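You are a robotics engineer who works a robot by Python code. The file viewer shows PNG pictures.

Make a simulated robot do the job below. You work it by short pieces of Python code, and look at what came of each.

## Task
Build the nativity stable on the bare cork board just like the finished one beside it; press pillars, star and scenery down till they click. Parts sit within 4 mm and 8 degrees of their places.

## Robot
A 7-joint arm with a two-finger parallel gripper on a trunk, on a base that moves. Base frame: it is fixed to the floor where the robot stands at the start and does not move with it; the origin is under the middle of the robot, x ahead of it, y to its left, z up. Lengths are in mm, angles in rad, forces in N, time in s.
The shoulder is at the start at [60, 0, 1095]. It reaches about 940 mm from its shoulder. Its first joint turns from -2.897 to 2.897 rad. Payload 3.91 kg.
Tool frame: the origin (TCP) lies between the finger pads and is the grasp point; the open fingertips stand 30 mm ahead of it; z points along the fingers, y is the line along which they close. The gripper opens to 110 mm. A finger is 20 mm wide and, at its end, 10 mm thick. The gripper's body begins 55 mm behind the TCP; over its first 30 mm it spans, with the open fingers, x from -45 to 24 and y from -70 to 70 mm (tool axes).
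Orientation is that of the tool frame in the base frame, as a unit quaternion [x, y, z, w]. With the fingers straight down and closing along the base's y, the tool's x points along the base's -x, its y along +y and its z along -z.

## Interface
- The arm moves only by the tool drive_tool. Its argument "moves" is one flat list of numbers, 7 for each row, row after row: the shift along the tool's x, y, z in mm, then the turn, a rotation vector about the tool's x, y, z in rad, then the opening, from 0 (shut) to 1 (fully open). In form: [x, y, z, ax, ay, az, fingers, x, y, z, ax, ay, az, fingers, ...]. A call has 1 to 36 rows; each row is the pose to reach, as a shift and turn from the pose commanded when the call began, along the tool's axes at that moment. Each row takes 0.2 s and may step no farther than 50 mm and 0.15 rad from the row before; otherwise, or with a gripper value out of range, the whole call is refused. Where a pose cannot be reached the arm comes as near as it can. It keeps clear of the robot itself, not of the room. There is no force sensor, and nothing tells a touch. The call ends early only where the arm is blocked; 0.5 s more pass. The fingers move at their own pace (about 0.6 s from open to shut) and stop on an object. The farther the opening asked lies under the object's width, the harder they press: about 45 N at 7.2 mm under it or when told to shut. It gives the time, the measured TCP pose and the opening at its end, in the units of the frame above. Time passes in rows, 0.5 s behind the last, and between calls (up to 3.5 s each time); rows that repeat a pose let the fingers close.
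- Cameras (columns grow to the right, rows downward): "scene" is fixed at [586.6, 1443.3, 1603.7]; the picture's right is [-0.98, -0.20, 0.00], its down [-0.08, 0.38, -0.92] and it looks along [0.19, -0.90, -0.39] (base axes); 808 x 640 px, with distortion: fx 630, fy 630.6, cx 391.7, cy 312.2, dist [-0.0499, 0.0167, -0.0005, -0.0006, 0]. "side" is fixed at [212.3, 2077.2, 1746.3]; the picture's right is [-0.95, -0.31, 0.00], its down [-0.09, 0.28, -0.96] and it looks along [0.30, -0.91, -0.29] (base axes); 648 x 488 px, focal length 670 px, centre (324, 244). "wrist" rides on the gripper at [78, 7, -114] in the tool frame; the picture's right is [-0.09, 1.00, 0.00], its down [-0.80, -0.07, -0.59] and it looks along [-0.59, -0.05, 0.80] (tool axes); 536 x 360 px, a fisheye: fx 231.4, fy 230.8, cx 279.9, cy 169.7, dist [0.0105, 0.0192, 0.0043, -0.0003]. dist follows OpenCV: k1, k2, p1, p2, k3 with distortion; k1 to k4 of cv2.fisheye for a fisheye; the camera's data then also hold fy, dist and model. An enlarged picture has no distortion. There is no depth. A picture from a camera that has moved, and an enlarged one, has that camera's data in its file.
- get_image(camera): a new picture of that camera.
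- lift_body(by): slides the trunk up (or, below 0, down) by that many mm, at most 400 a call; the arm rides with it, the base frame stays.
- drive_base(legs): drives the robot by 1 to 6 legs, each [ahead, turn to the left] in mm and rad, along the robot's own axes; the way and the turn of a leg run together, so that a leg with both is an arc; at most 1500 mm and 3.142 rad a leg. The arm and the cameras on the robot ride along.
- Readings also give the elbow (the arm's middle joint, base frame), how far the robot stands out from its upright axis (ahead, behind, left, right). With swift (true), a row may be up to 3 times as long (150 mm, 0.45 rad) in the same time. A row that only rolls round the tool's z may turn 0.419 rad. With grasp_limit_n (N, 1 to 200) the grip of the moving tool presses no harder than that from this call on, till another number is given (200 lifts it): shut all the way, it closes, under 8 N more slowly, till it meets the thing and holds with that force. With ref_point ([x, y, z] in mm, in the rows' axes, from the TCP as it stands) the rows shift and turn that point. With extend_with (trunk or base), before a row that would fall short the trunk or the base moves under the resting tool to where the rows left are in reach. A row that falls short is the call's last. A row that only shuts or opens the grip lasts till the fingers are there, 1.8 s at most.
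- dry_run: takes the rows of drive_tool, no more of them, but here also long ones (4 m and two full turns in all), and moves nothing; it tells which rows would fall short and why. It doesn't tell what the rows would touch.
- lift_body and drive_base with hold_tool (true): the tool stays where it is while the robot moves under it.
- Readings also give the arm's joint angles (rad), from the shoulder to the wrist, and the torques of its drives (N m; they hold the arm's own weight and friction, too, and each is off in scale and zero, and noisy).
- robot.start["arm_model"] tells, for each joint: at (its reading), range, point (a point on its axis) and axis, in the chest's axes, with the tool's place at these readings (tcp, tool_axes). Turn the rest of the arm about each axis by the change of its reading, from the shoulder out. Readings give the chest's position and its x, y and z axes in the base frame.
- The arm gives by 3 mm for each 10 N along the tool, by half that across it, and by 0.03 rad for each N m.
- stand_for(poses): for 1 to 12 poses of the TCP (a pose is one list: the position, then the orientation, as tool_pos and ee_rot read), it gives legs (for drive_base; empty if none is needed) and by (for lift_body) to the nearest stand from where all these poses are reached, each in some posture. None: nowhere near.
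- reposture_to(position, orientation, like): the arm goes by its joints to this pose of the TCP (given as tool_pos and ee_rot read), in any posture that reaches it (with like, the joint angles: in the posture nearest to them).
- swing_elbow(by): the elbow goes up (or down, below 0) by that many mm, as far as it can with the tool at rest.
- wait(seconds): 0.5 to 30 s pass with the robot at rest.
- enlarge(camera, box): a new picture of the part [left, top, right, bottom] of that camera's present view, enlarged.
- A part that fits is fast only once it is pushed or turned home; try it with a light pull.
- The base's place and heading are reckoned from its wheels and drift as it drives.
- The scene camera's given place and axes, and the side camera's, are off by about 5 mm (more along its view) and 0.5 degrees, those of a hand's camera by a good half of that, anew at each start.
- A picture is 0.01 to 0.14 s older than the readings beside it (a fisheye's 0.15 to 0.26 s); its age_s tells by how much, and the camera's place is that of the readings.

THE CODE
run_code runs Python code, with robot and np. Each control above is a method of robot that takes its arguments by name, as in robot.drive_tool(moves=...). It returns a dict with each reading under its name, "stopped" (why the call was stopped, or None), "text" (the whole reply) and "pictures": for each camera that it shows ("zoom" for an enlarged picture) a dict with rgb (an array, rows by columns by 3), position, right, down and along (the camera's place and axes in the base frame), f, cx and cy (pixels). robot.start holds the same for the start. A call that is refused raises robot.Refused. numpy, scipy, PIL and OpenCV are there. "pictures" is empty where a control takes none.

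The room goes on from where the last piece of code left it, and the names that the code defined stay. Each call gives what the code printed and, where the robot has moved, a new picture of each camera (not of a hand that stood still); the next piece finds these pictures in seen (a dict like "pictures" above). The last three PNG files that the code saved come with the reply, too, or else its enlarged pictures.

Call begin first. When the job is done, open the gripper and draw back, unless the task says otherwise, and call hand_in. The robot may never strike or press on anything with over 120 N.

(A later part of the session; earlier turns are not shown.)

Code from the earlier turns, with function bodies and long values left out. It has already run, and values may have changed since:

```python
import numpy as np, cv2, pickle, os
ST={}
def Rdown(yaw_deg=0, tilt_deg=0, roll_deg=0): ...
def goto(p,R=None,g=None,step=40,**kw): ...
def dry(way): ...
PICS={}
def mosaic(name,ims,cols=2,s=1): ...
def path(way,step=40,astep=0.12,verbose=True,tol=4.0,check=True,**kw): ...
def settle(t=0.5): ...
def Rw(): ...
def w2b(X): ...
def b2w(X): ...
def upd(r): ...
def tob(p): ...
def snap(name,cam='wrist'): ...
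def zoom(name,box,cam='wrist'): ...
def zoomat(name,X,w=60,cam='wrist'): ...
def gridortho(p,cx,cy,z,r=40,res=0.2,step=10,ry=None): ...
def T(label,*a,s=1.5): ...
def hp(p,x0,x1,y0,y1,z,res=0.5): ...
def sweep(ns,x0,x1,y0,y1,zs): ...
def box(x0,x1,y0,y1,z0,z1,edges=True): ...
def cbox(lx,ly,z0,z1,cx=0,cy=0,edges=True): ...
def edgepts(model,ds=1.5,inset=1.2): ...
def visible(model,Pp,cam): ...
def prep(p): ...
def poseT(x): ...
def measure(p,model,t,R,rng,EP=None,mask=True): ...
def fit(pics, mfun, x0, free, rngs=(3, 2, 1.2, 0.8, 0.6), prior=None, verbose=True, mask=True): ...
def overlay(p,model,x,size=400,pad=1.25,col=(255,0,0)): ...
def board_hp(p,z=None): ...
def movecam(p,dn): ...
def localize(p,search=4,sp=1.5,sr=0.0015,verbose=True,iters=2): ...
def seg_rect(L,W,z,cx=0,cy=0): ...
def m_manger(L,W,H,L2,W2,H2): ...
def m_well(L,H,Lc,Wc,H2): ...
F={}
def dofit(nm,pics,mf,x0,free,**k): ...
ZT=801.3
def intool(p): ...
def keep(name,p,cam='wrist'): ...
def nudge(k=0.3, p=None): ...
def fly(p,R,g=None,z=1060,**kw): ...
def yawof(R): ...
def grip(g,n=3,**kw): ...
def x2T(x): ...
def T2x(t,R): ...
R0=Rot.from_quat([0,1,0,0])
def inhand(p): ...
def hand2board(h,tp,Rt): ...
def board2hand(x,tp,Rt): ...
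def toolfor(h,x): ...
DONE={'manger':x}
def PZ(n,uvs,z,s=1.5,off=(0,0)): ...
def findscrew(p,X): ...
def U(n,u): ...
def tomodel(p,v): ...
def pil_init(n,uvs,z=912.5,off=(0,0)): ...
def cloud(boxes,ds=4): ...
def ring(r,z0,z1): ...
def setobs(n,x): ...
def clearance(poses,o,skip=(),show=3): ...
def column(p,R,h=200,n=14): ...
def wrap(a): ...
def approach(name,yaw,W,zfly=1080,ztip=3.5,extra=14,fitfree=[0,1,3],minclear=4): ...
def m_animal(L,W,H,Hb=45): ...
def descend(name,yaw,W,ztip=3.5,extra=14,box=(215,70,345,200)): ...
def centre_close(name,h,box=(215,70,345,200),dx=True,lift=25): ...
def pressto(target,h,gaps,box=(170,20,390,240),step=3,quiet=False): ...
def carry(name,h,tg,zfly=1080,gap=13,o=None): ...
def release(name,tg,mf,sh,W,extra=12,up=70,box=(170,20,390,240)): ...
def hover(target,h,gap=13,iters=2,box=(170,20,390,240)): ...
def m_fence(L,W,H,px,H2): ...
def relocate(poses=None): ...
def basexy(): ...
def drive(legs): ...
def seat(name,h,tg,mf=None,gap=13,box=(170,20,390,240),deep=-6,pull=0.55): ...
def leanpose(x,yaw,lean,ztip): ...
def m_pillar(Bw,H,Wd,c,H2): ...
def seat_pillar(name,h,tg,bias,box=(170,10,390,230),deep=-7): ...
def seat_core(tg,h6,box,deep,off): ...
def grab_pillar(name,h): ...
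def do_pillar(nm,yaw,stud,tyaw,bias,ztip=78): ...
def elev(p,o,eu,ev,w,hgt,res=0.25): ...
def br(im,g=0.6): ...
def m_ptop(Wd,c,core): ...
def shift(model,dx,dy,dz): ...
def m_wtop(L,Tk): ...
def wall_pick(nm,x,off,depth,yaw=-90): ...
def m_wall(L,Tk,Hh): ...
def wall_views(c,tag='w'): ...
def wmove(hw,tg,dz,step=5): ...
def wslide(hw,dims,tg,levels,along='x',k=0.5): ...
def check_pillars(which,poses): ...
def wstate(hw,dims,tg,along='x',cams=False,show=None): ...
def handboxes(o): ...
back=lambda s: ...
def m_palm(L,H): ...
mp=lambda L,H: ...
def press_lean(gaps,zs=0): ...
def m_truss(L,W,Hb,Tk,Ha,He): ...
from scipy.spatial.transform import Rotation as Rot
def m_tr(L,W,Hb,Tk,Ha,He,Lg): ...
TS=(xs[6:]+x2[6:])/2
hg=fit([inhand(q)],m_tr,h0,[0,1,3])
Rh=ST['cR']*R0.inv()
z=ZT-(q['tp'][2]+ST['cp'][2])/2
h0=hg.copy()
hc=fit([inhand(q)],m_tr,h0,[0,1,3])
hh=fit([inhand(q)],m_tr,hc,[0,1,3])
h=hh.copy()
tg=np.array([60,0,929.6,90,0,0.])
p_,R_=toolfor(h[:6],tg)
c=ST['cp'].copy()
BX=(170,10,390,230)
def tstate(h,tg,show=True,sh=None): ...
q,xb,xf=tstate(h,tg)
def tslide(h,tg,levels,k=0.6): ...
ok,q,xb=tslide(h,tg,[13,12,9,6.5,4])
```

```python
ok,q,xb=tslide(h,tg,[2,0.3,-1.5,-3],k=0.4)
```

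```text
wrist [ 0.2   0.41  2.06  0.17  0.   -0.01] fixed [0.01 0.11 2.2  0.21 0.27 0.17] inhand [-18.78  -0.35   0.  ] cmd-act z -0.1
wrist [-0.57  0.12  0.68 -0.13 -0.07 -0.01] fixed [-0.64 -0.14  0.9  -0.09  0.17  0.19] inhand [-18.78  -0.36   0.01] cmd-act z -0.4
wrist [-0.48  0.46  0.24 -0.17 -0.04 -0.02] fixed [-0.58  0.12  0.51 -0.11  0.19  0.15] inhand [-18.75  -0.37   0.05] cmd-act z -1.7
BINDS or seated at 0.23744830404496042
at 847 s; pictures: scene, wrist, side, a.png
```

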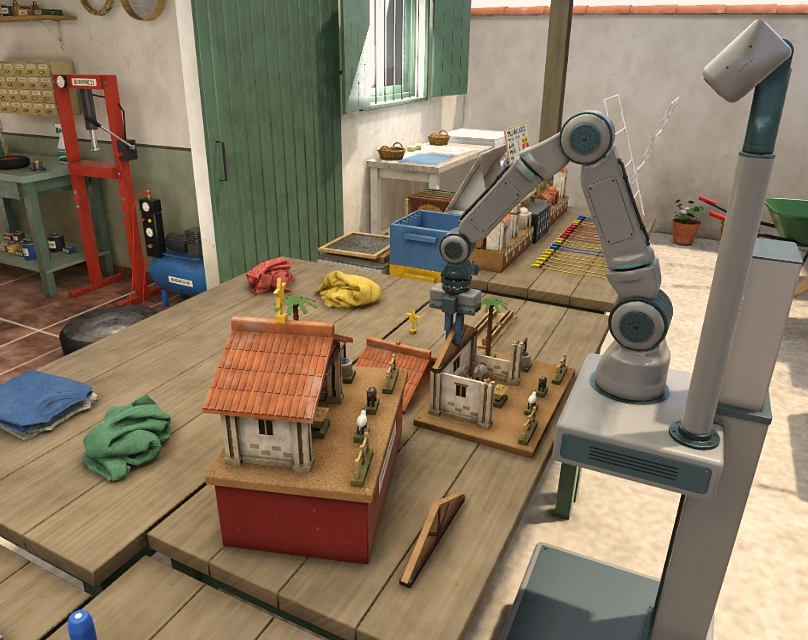

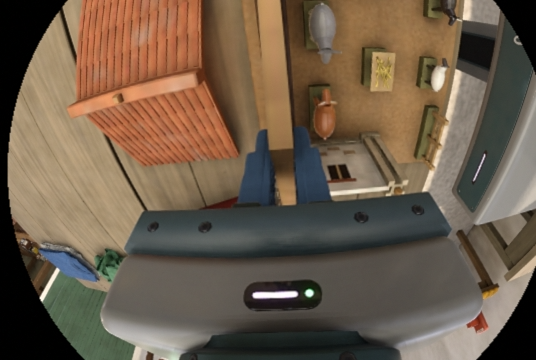

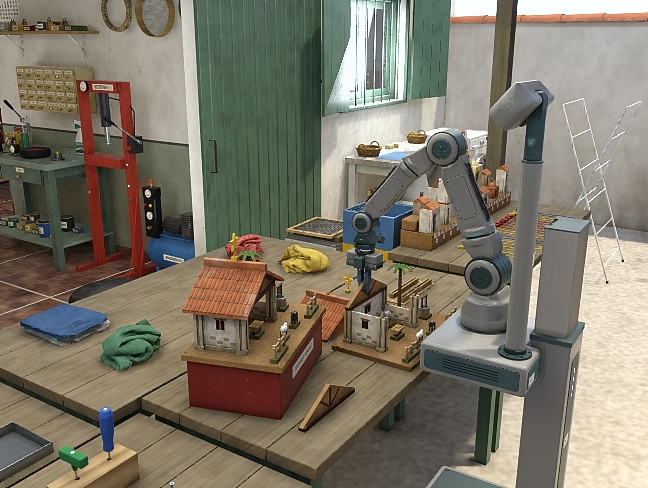

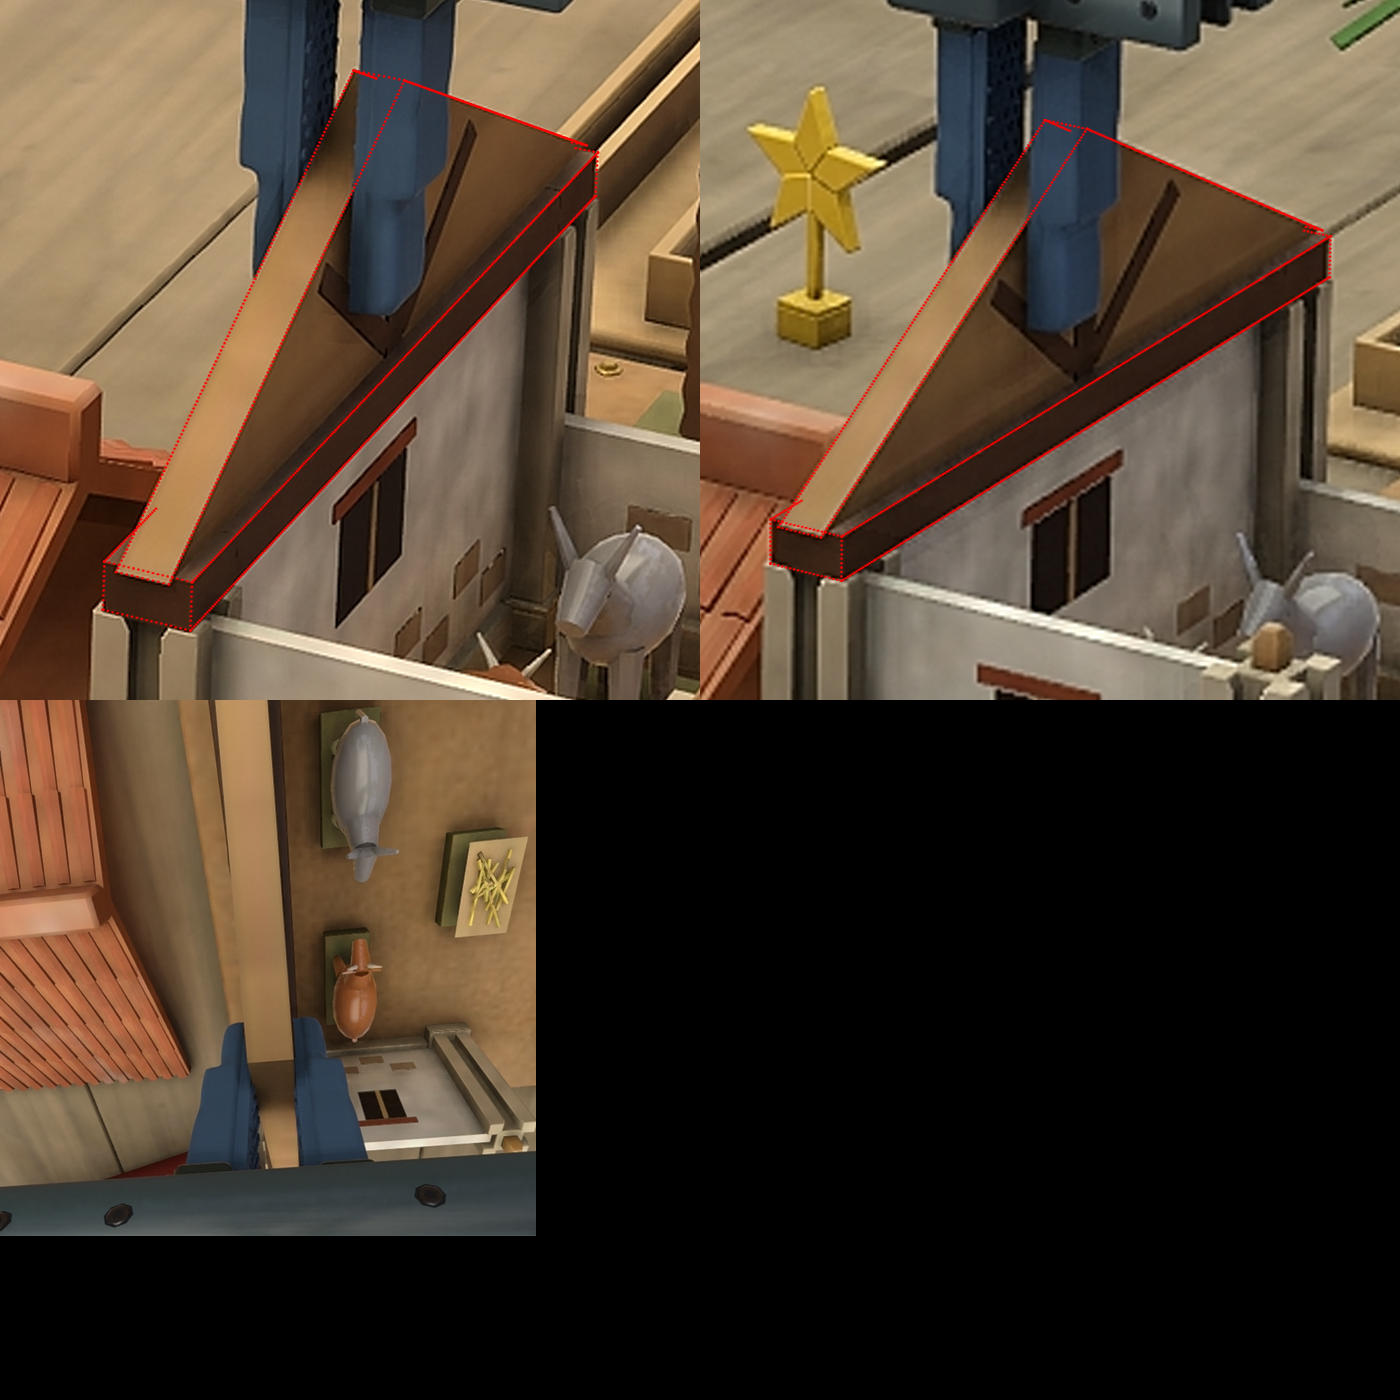

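```python
c=ST['cp'].copy()
goto(c+[0,0,-2.2],tol=None,check=False,verbose=False);q,xb,xf=tstate(h,tg,show=False)
goto(c+[0,0,1.3],tol=None,check=False,verbose=False);q,xb,xf=tstate(h,tg,show=False)
grip(32/110,3,tol=None,verbose=False)
goto(ST['cp']+[0,0,80],step=20,verbose=False);settle();zoom('pl',[160,0,400,240]);q=localize('pl');nudge(1.0,q)
zoomat('ths',tg[:3]+[0,0,25],62,'scene');zoomat('thd',tg[:3]+[0,0,25],62,'side')
x=fit([q,PICS['ths'],PICS['thd']],m_tr,[*tg,*TS],[0,1,2,3,4,5],rngs=(1.5,1,0.7,0.5));DONE['truss1']=x;setobs('truss1',x)
mosaic('a',[overlay(PICS['ths'],m_tr,x,600,1.25),overlay(PICS['thd'],m_tr,x,600,1.25),overlay(q,m_tr,x,600,1.1)],2,1)
```

```text
wrist [-0.41  0.46  0.24 -0.17 -0.04 -0.02] fixed [-0.57  0.15  0.51 -0.11  0.19  0.15] inhand [-18.75  -0.37   0.06] cmd-act z -3.9
wrist [-0.45  0.38  0.22 -0.2   0.   -0.06] fixed [-0.55  0.25  0.55 -0.15  0.23  0.15] inhand [-18.76  -0.37   0.06] cmd-act z -0.4
loc n 241 d [-0.06 -0.66  1.36] [-0.04 -0.1  -0.02] med px 0.06
fit [ 59.71   0.08 930.02  89.82   0.06   0.18 245.49  19.98  11.41  11.99  77.19  11.32 251.37] n [626, 683, 686] med 0.11
at 852 s; pictures: scene, wrist, side, a.png
```

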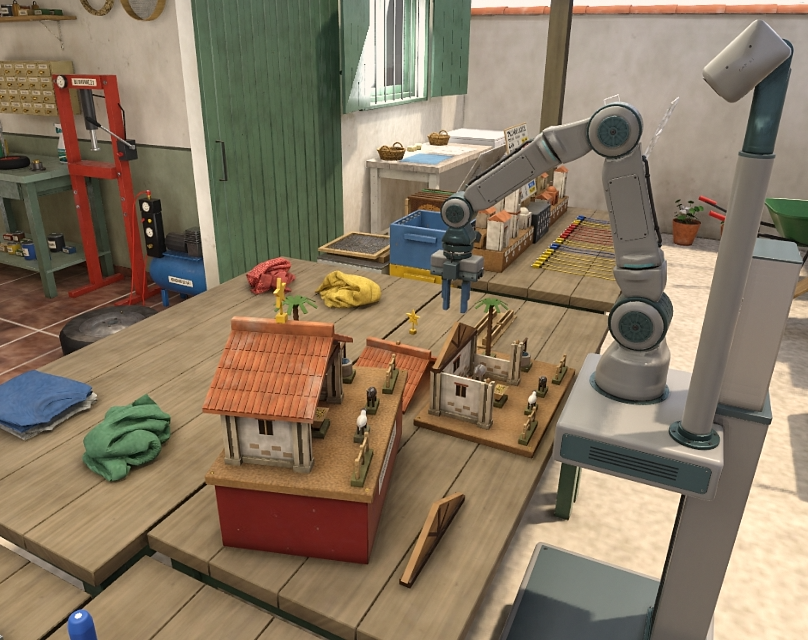

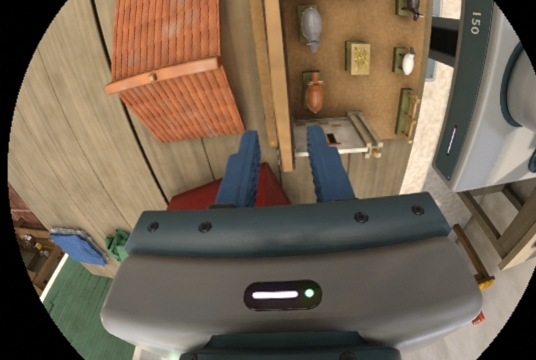

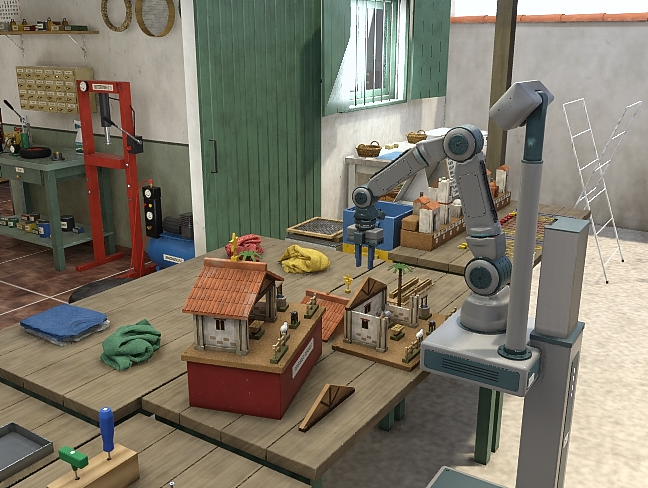

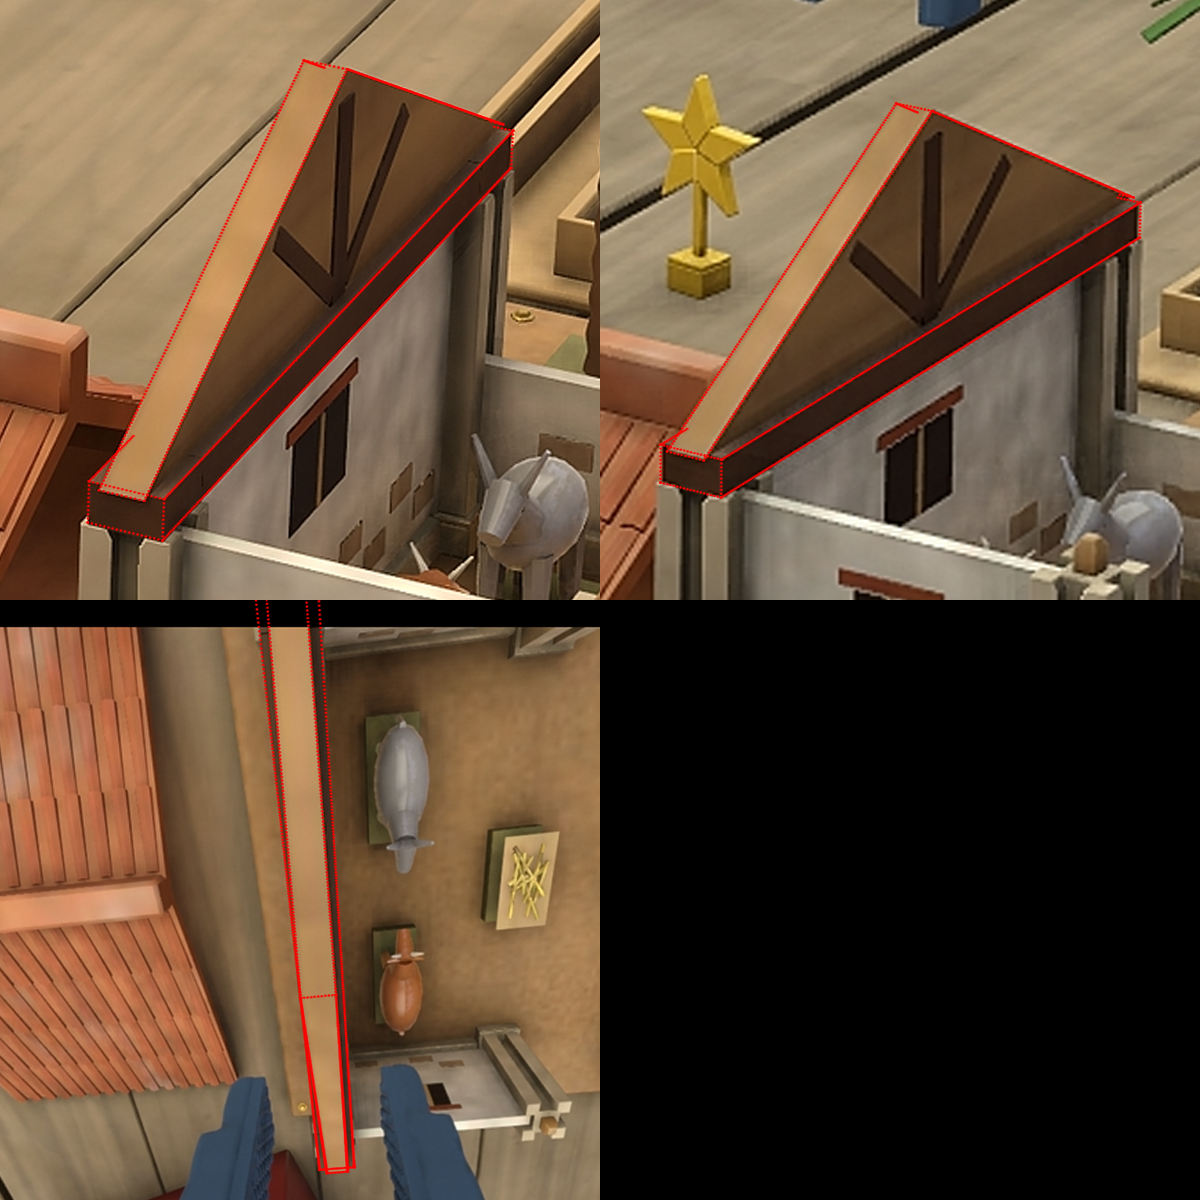

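```python
x=F['truss2'][1].copy();x[0]+=1.2;x[1]-=0.8
gp=np.array([x[0],x[1]+8,ZT+63]);clearance(column(gp,Rdown(90),200,28),40,skip=['truss2'])
path([([60,18,1090],Rdown(90),36/110),([-100,150,1100],Rdown(90),36/110),([gp[0]-25,gp[1],1100],Rdown(90),36/110)],tol=8)
goto([gp[0]-10,gp[1],1000],Rdown(90));settle();nudge(1.0)
goto([gp[0],gp[1],ZT+77+48],Rdown(90),step=20);settle()
q=zoom('ta',[170,0,390,220]);nudge(1.0,q);zoomat('tas',[x[0]+50,x[1],ZT+160],110,'scene')
xw=fit(['ta'],m_tr,x,[0,1,3])
mosaic('a',[overlay(q,m_tr,xw,600,1.1),'tas'],2,1)
```

```text
clear [('model', (12.7, 'body')), ('fence1', (251.2, 'cam')), ('pil2', (252.7, 'cam'))]
t 855.4 p [-118.775  481.791 1097.107] err [ 0.922  1.558 -2.893] rerr(deg) [-0.36  0.28  0.17] open 36.2 q [-0.695, 0.534, 0.627, 1.545, -0.325, 1.176, -0.175]
t 856.5 p [-104.903  480.67   997.707] err [-0.206  0.437 -2.293] rerr(deg) [-0.2   0.3   0.26] open 36.2 q [-0.714, 0.661, 0.562, 1.637, -0.405, 0.967, -0.143]
t 858.1 p [-94.033 481.846 927.707] err [0.664 1.613 1.407] rerr(deg) [-0.07 -0.09  0.26] open 36.2 q [-0.744, 0.773, 0.499, 1.662, -0.471, 0.831, -0.11]
fit [-93.81 471.38 801.3   89.99   0.     0.   245.49  19.98  11.41  11.99  77.19  11.32 251.37] n [655] med 0.12
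at 859 s; pictures: scene, wrist, side, a.png
```

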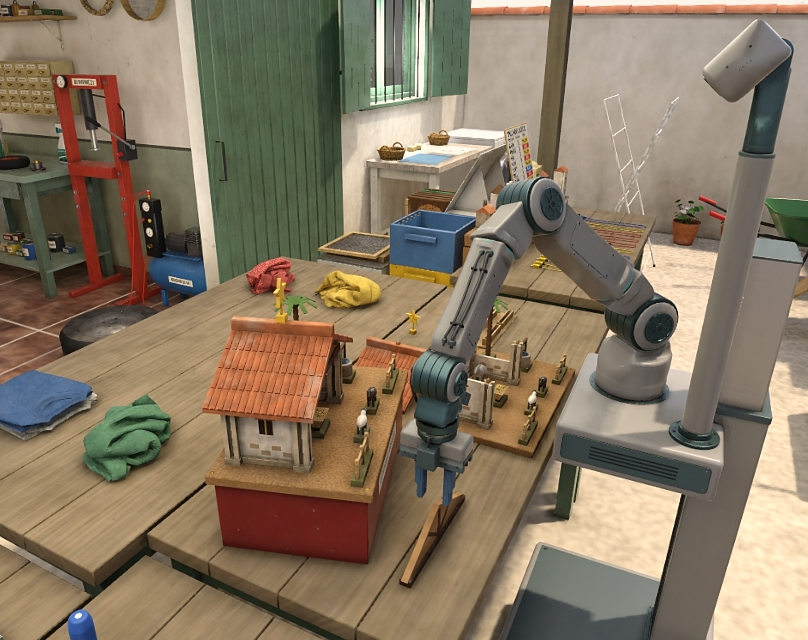

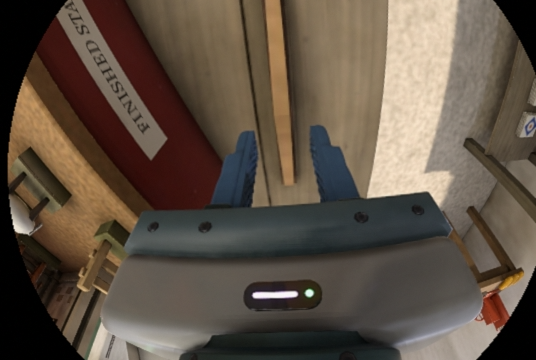

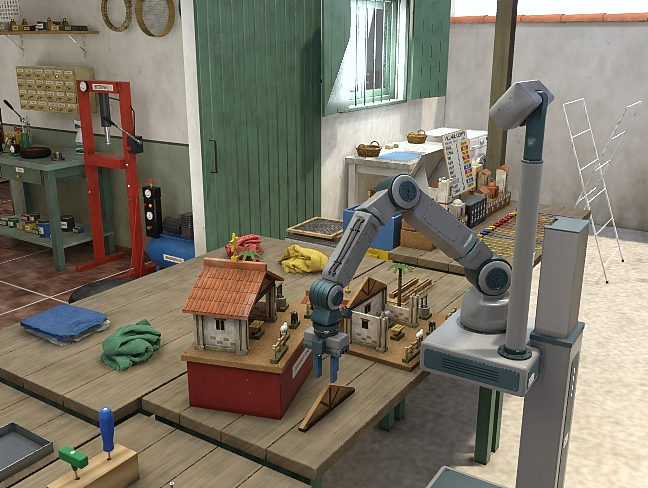

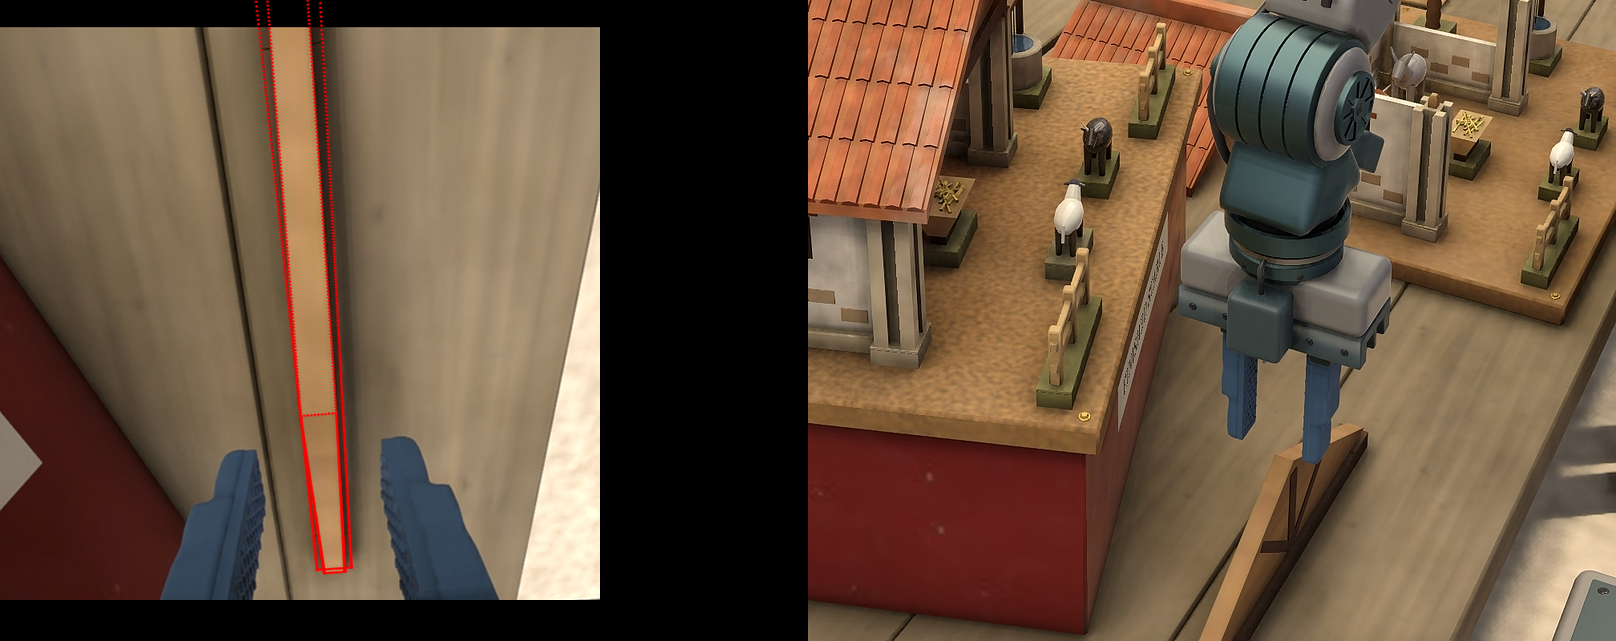

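```python
gp=np.array([xw[0],xw[1]+9,ZT+63]);R=Rdown(xw[3])
goto([gp[0],gp[1],ST['cp'][2]],R,verbose=False);goto(gp,R,step=12);settle()
q=zoom('tg',[190,0,370,215]);nudge(0.5,q)
h0=np.concatenate([board2hand(xw[:6],ST['cp'],ST['cR']),TS]);print(h0.round(2))
hg=fit([inhand(q)],m_tr,h0,[0,1,3])
assert abs(hg[1])<3 and abs(hg[3])<1
Rh=ST['cR']*R0.inv()
goto(ST['cp']+Rh.apply([0,hg[1]+0.3,0]),verbose=False)
grip(0,4,verbose=False);settle();q=zoom('tc',[190,0,370,215]);print('opening',ST['o'],ST['p'],ST['cp'])
z=ZT-(q['tp'][2]+ST['cp'][2])/2
h0=hg.copy();h0[1]=-0.3;h0[2]=z
hc=fit([inhand(q)],m_tr,h0,[0,1,3])
goto(ST['cp']+[-6,0,25],step=10) if False else goto(ST['cp']+[0,0,25],step=10)
settle();q=zoom('th',[190,0,370,215])
hh=fit([inhand(q)],m_tr,hc,[0,1,3]);print('opening',ST['o'])
hh2=fit([inhand(q)],m_tr,hc,[0,1,2,3,4,5])
xb=np.concatenate([hand2board(hh[:6],q['tp'],Rot.from_quat(q['tq'])),TS]);print(xb[:6].round(2))
zoomat('ths',xb[:3]+[0,0,35],90,'scene');zoomat('thd',xb[:3]+[0,0,35],80,'side')
xf=fit(['ths','thd'],m_tr,xb,[0,1,2,3,4,5])
mosaic('a',[overlay(inhand(q),m_tr,hh,600,1.1),'th',overlay(PICS['ths'],m_tr,xf,600,1.1),overlay(PICS['thd'],m_tr,xf,600,1.1)],2,1)
```

```text
t 860.7 p [-93.872 479.714 862.207] err [-0.065 -0.661 -2.093] rerr(deg) [ 0.02 -0.16 -0.31] open 36.2 q [-0.782, 0.878, 0.436, 1.669, -0.524, 0.712, -0.066]
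[ -8.58  -0.51 -62.4    0.17   0.07   0.04 245.49  19.98  11.41  11.99  77.19  11.32 251.37]
fit [ -7.19  -0.2  -62.4    0.33   0.07   0.04 245.49  19.98  11.41  11.99  77.19  11.32 251.37] n [418] med 0.13
opening 11.0 [-95.027 480.542 863.207] [-94.47  479.915 863.706]
fit [ -7.61  -0.29 -62.04   0.15   0.07   0.04 245.49  19.98  11.41  11.99  77.19  11.32 251.37] n [285] med 0.13
t 864.1 p [-95.552 481.332 888.607] err [-1.081  1.417 -0.099] rerr(deg) [ 0.07 -0.16 -0.13] open 11.0 q [-0.77, 0.833, 0.457, 1.669, -0.499, 0.757, -0.082]
fit [ -7.63  -0.29 -62.04   0.21   0.07   0.04 245.49  19.98  11.41  11.99  77.19  11.32 251.37] n [288] med 0.1
opening 11.0
fit [ -9.18  -0.33 -60.54   0.15   0.02   0.4  245.49  19.98  11.41  11.99  77.19  11.32 251.37] n [285] med 0.07
[-94.4  473.48 826.77  89.87  -0.09   0.04]
fit [-95.07 473.14 826.28  89.88   0.06   0.19 245.49  19.98  11.41  11.99  77.19  11.32 251.37] n [589, 672] med 0.11
at 865 s; pictures: scene, wrist, side, a.png
```

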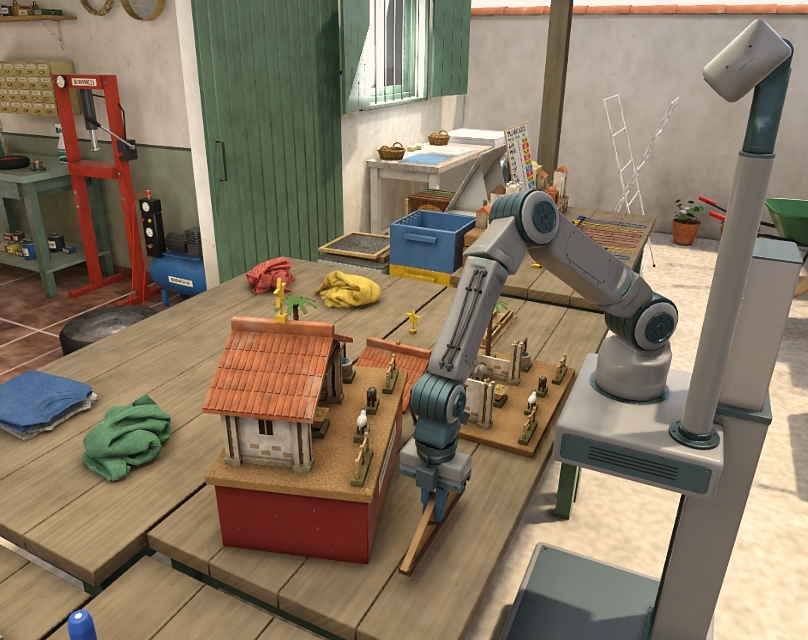

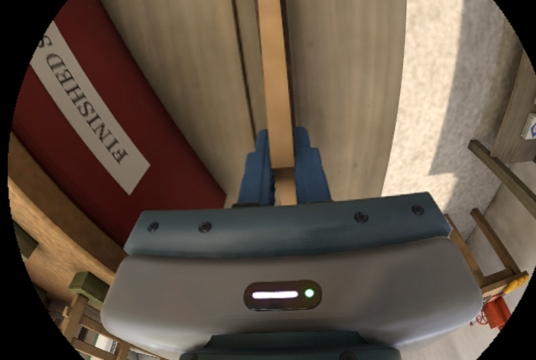

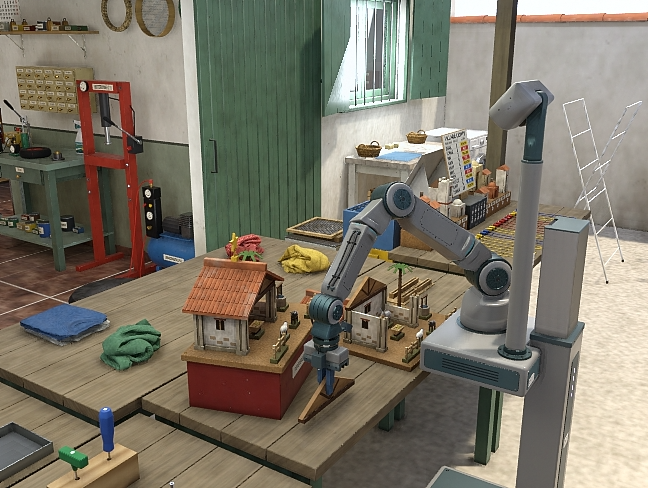

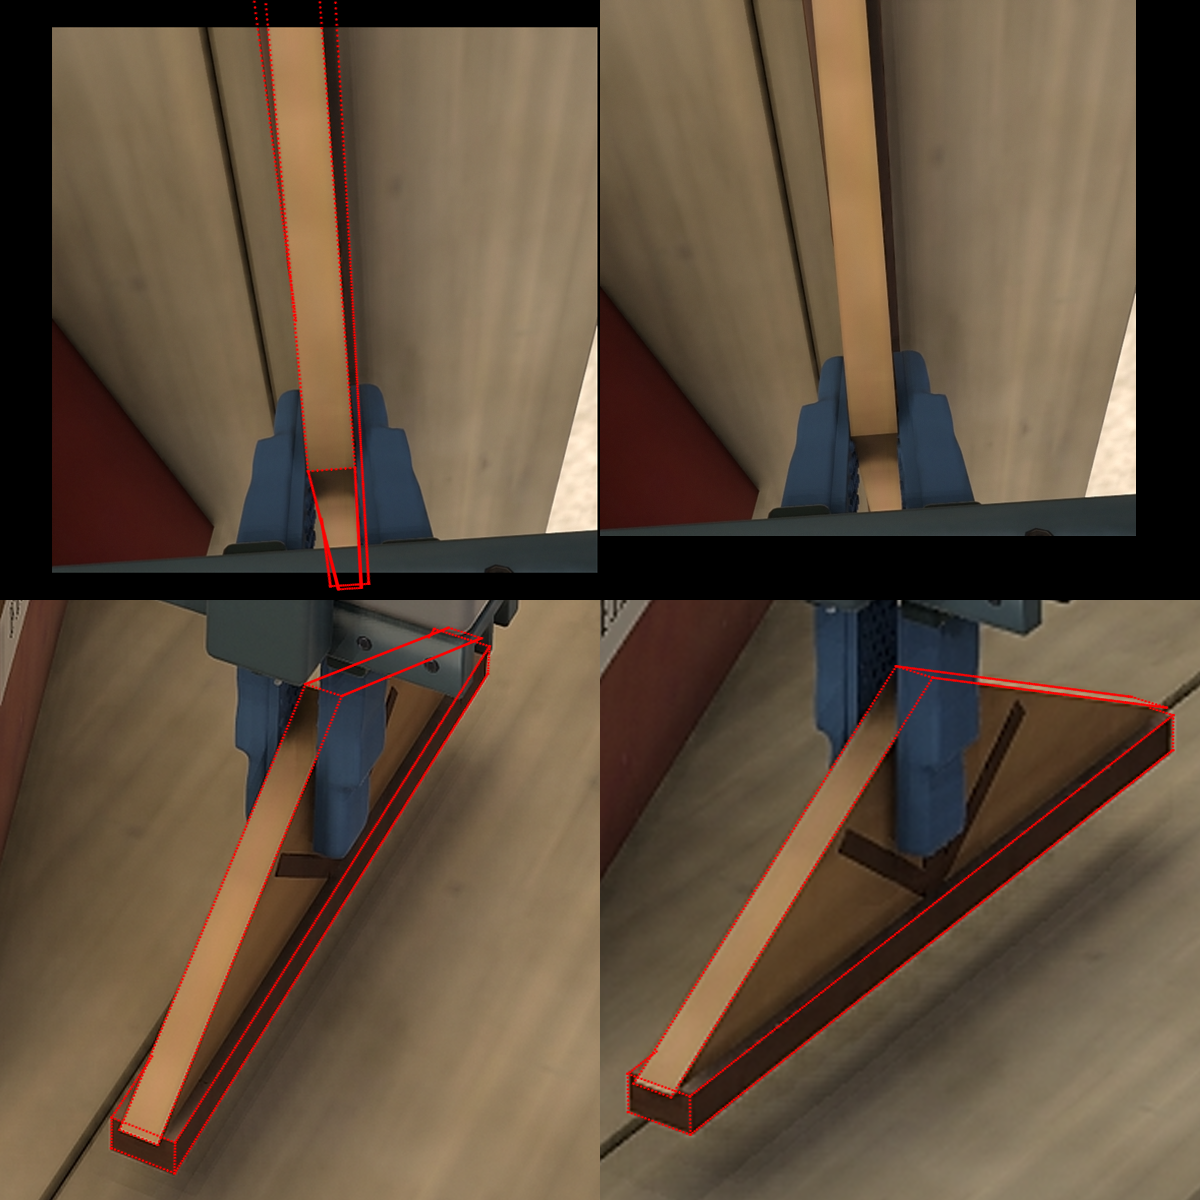

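```python
h=hh.copy();h[4]=0;h[5]=0.15;h[0]-=0.5
tg=np.array([-60,0,929.6,90,0,0.]);p_,R_=toolfor(h[:6],tg);print(p_)
clearance(column(p_,R_),32,skip=['truss2'])
c=ST['cp'].copy()
way=[([c[0]-25,c[1]-40,930],ST['cR'],0),([c[0]-25,c[1]-60,1070],R_,0),([-60,150,1070],R_,0),([p_[0],p_[1],1070],R_,0),(p_+[0,0,30],R_,0),(p_-[0,0,4],R_,0)]
print(dry(way))
```

```text
[-60.264   7.971 991.658]
clear [('truss1', (56.6, 'body')), ('ox', (79.2, 'tip-1')), ('donkey', (80.2, 'tip-1'))]
every row is in reach
{'stopped': None, 'text': 'every row is in reach', 'every row is in reach': '', 'pictures': {}}
at 865 s; pictures: scene, wrist, side
```

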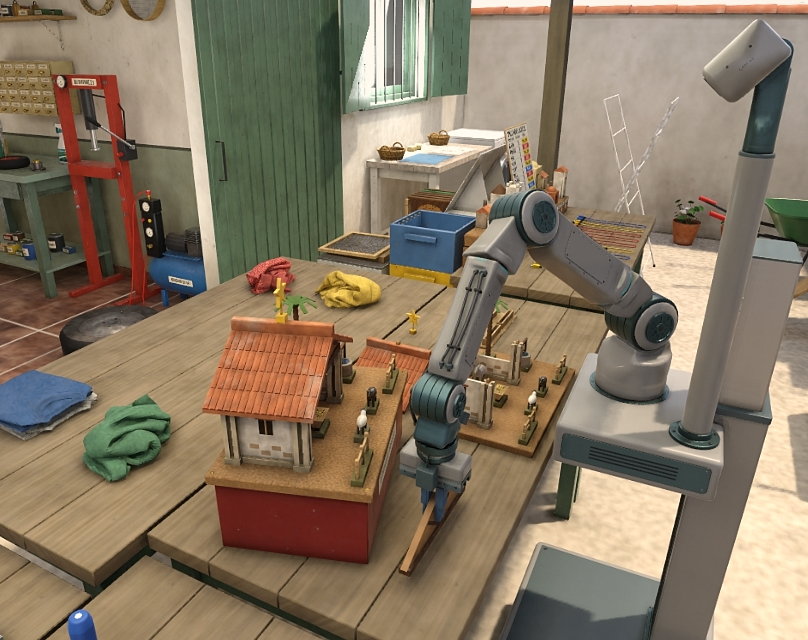

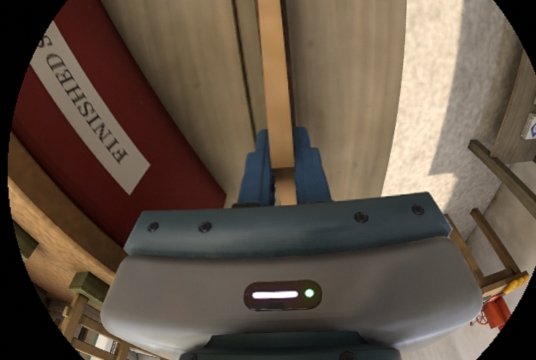

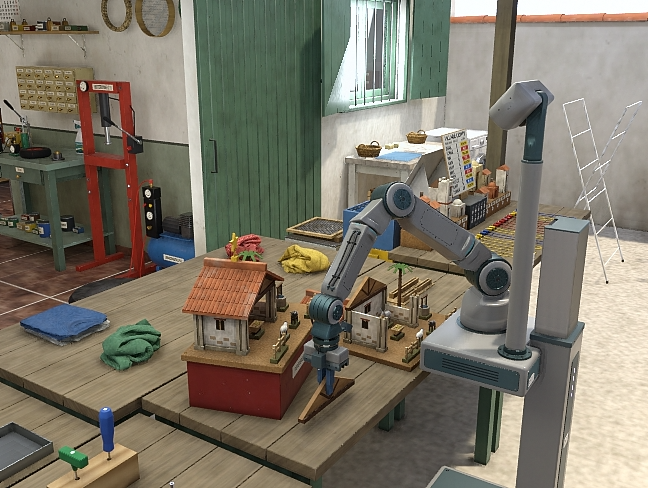

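```python
path(way[:4],tol=8,step=30)
goto(p_+[0,0,32],R_,step=20)
q=hover(tg,h[:6],gap=20,iters=3,box=BX)
q,xb,xf=tstate(h,tg)
```

```text
t 869.7 p [ -60.811    8.839 1069.807] err [-0.546  0.868 -0.193] rerr(deg) [-0.04 -0.23 -0.11] open 11.0 q [0.136, -0.126, 0.166, 2.414, 0.028, 0.848, -1.536]
t 870.7 p [ -62.556    8.781 1024.007] err [-2.292  0.81   0.349] rerr(deg) [-0.04 -0.23 -0.04] open 11.0 q [0.131, -0.028, 0.173, 2.484, 0.007, 0.682, -1.511]
hover to go [  1.62   0.66 -12.61   0.12   0.2   -0.13]
hover to go [-1.    0.7   0.42  0.13  0.19 -0.12]
hover to go [ 0.25 -0.14 -0.33  0.14 -0.1   0.3 ]
wrist [-0.18  0.14 20.3  -0.13  0.11 -0.3 ] fixed [-0.51 -0.05 20.91 -0.15  0.28 -0.32] inhand [-7.78 -0.41  0.15] cmd-act z -0.1
at 874 s; pictures: scene, wrist, side, a.png
```

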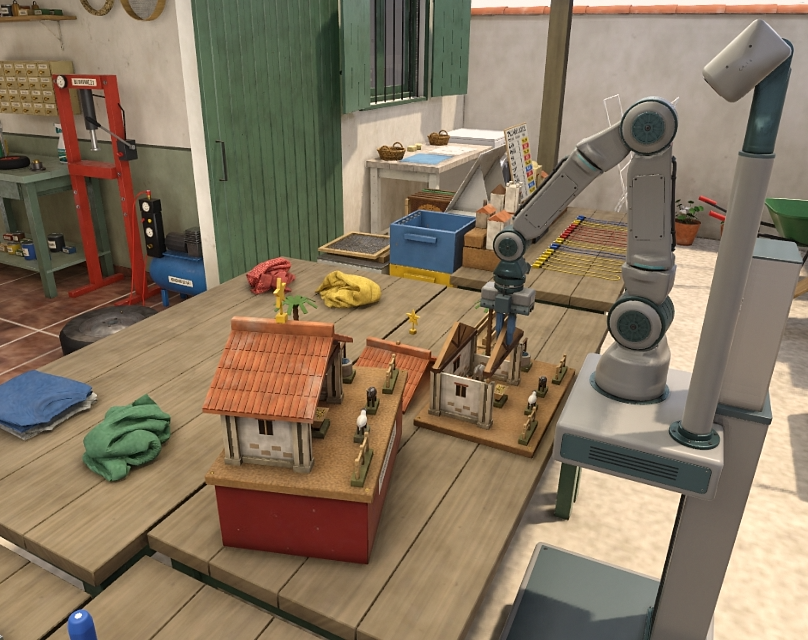

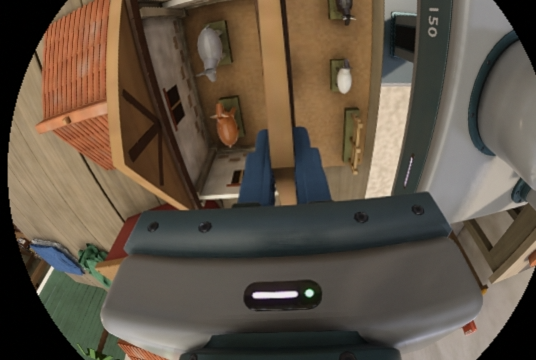

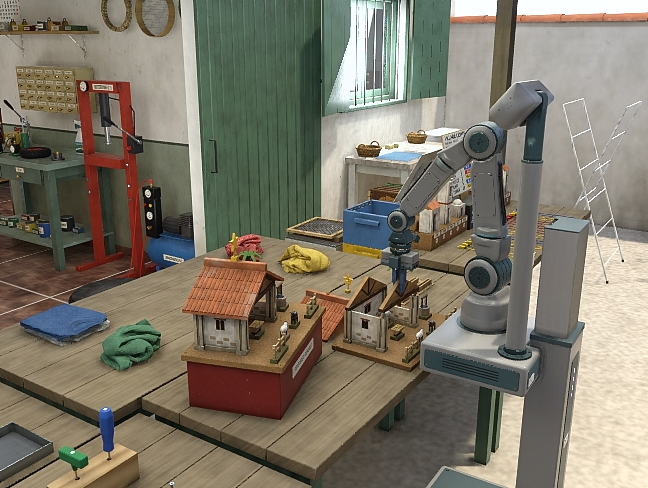

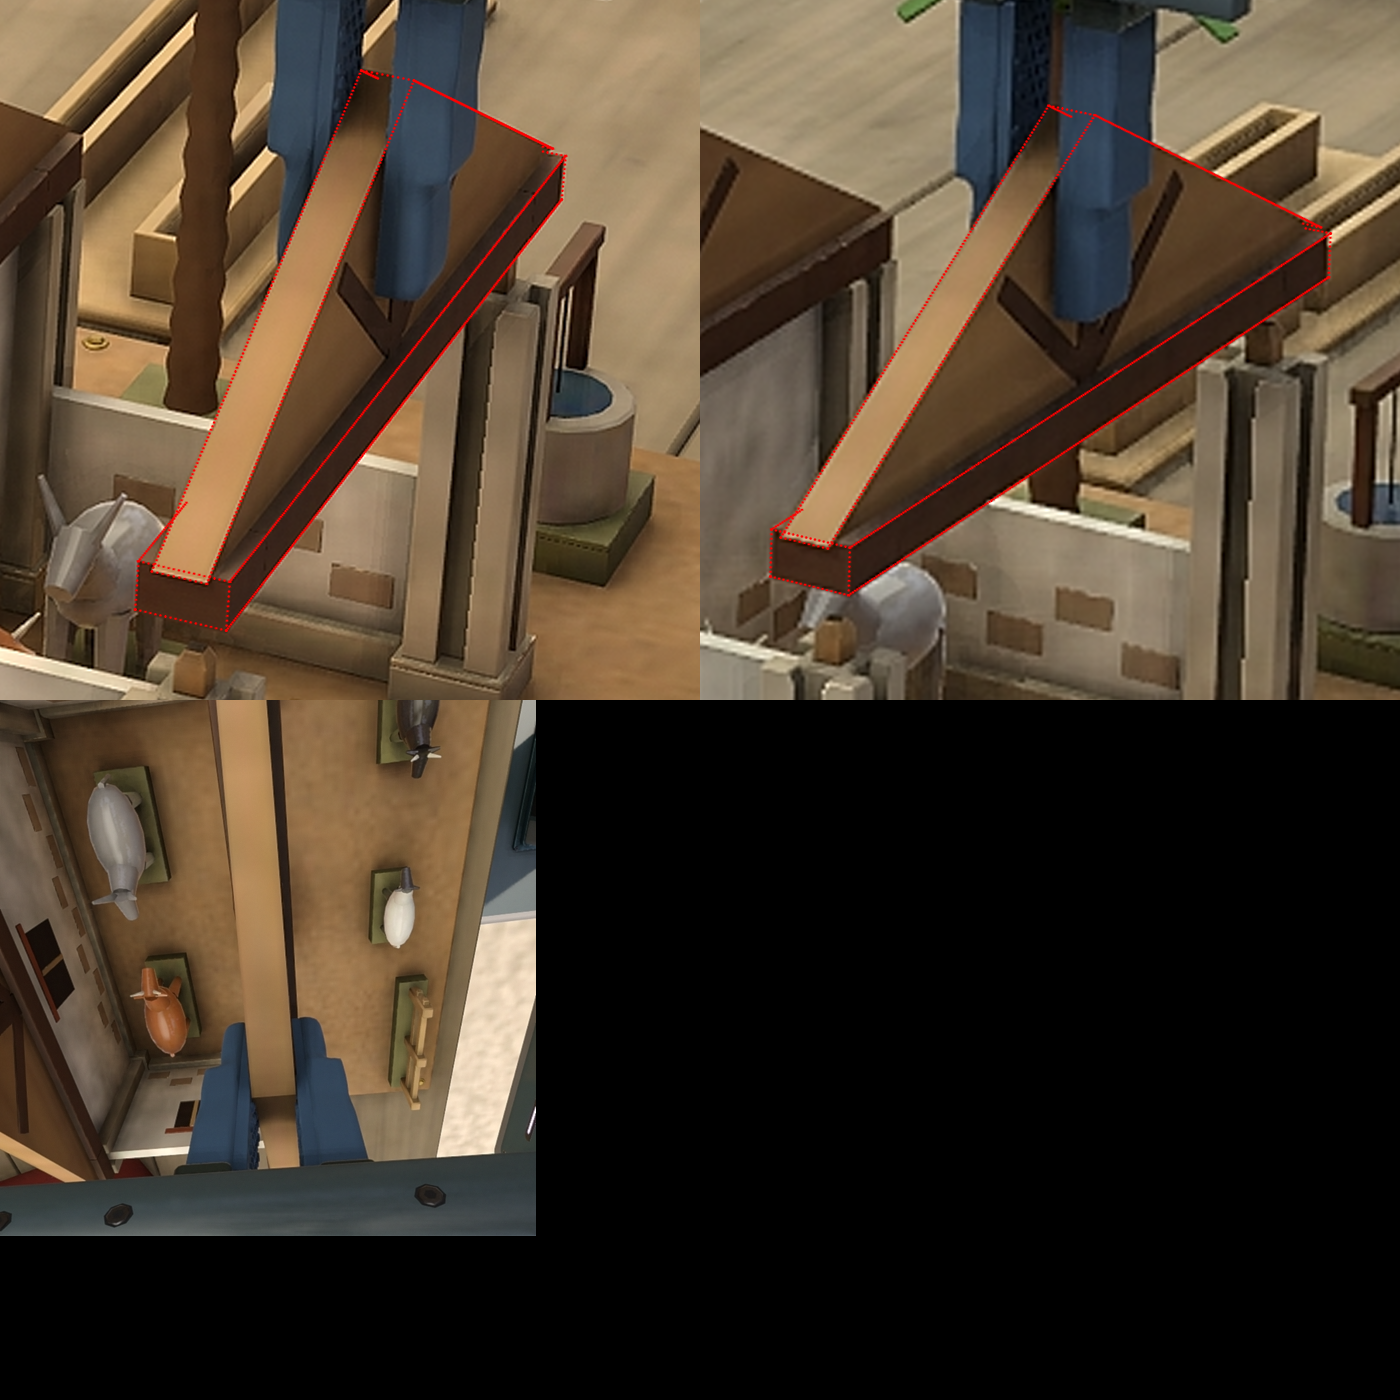

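```python
h[1]=-0.2
nudge(0.6,q)
ok,q,xb=tslide(h,tg,[13,11.5,9,6.5,4,2,0.3,-1.5],k=0.5)
```

```text
wrist [ 0.05  0.25 12.49  0.35 -0.16  0.14] fixed [ 0.1   0.04 13.17  0.37  0.04  0.11] inhand [-7.77 -0.42  0.14] cmd-act z 0.5
wrist [ 0.43  0.04 11.13  0.35 -0.12  0.14] fixed [ 0.28 -0.28 11.68  0.35  0.05  0.13] inhand [-7.78 -0.42  0.14] cmd-act z 0.4
wrist [ 0.16  0.31  9.01 -0.14  0.06 -0.33] fixed [ 0.14  0.07  9.67 -0.14  0.27 -0.34] inhand [-7.78 -0.42  0.13] cmd-act z -0.1
wrist [ 0.14  0.12  6.86 -0.14  0.28  0.34] fixed [ 0.05 -0.26  7.47 -0.15  0.48  0.34] inhand [-7.78 -0.4   0.16] cmd-act z -0.3
wrist [-0.47 -0.21  4.22 -0.16 -0.19  0.08] fixed [-0.41 -0.35  4.87 -0.14  0.03  0.09] inhand [-7.77 -0.38  0.18] cmd-act z -0.2
wrist [ 0.14 -0.21  1.83 -0.07  0.17 -0.35] fixed [ 0.13 -0.41  2.5  -0.04  0.36 -0.35] inhand [-7.77 -0.39  0.17] cmd-act z 0.1
wrist [ 0.39  0.06  0.29 -0.01  0.    0.12] fixed [ 0.26 -0.3   0.92 -0.01  0.17  0.08] inhand [-7.77 -0.4   0.16] cmd-act z 0.0
wrist [ 0.33  0.06 -0.52 -0.02 -0.06  0.15] fixed [ 0.24 -0.31  0.1  -0.04  0.15  0.16] inhand [-7.76 -0.4   0.16] cmd-act z -1.0
at 883 s; pictures: scene, wrist, side, a.png
```

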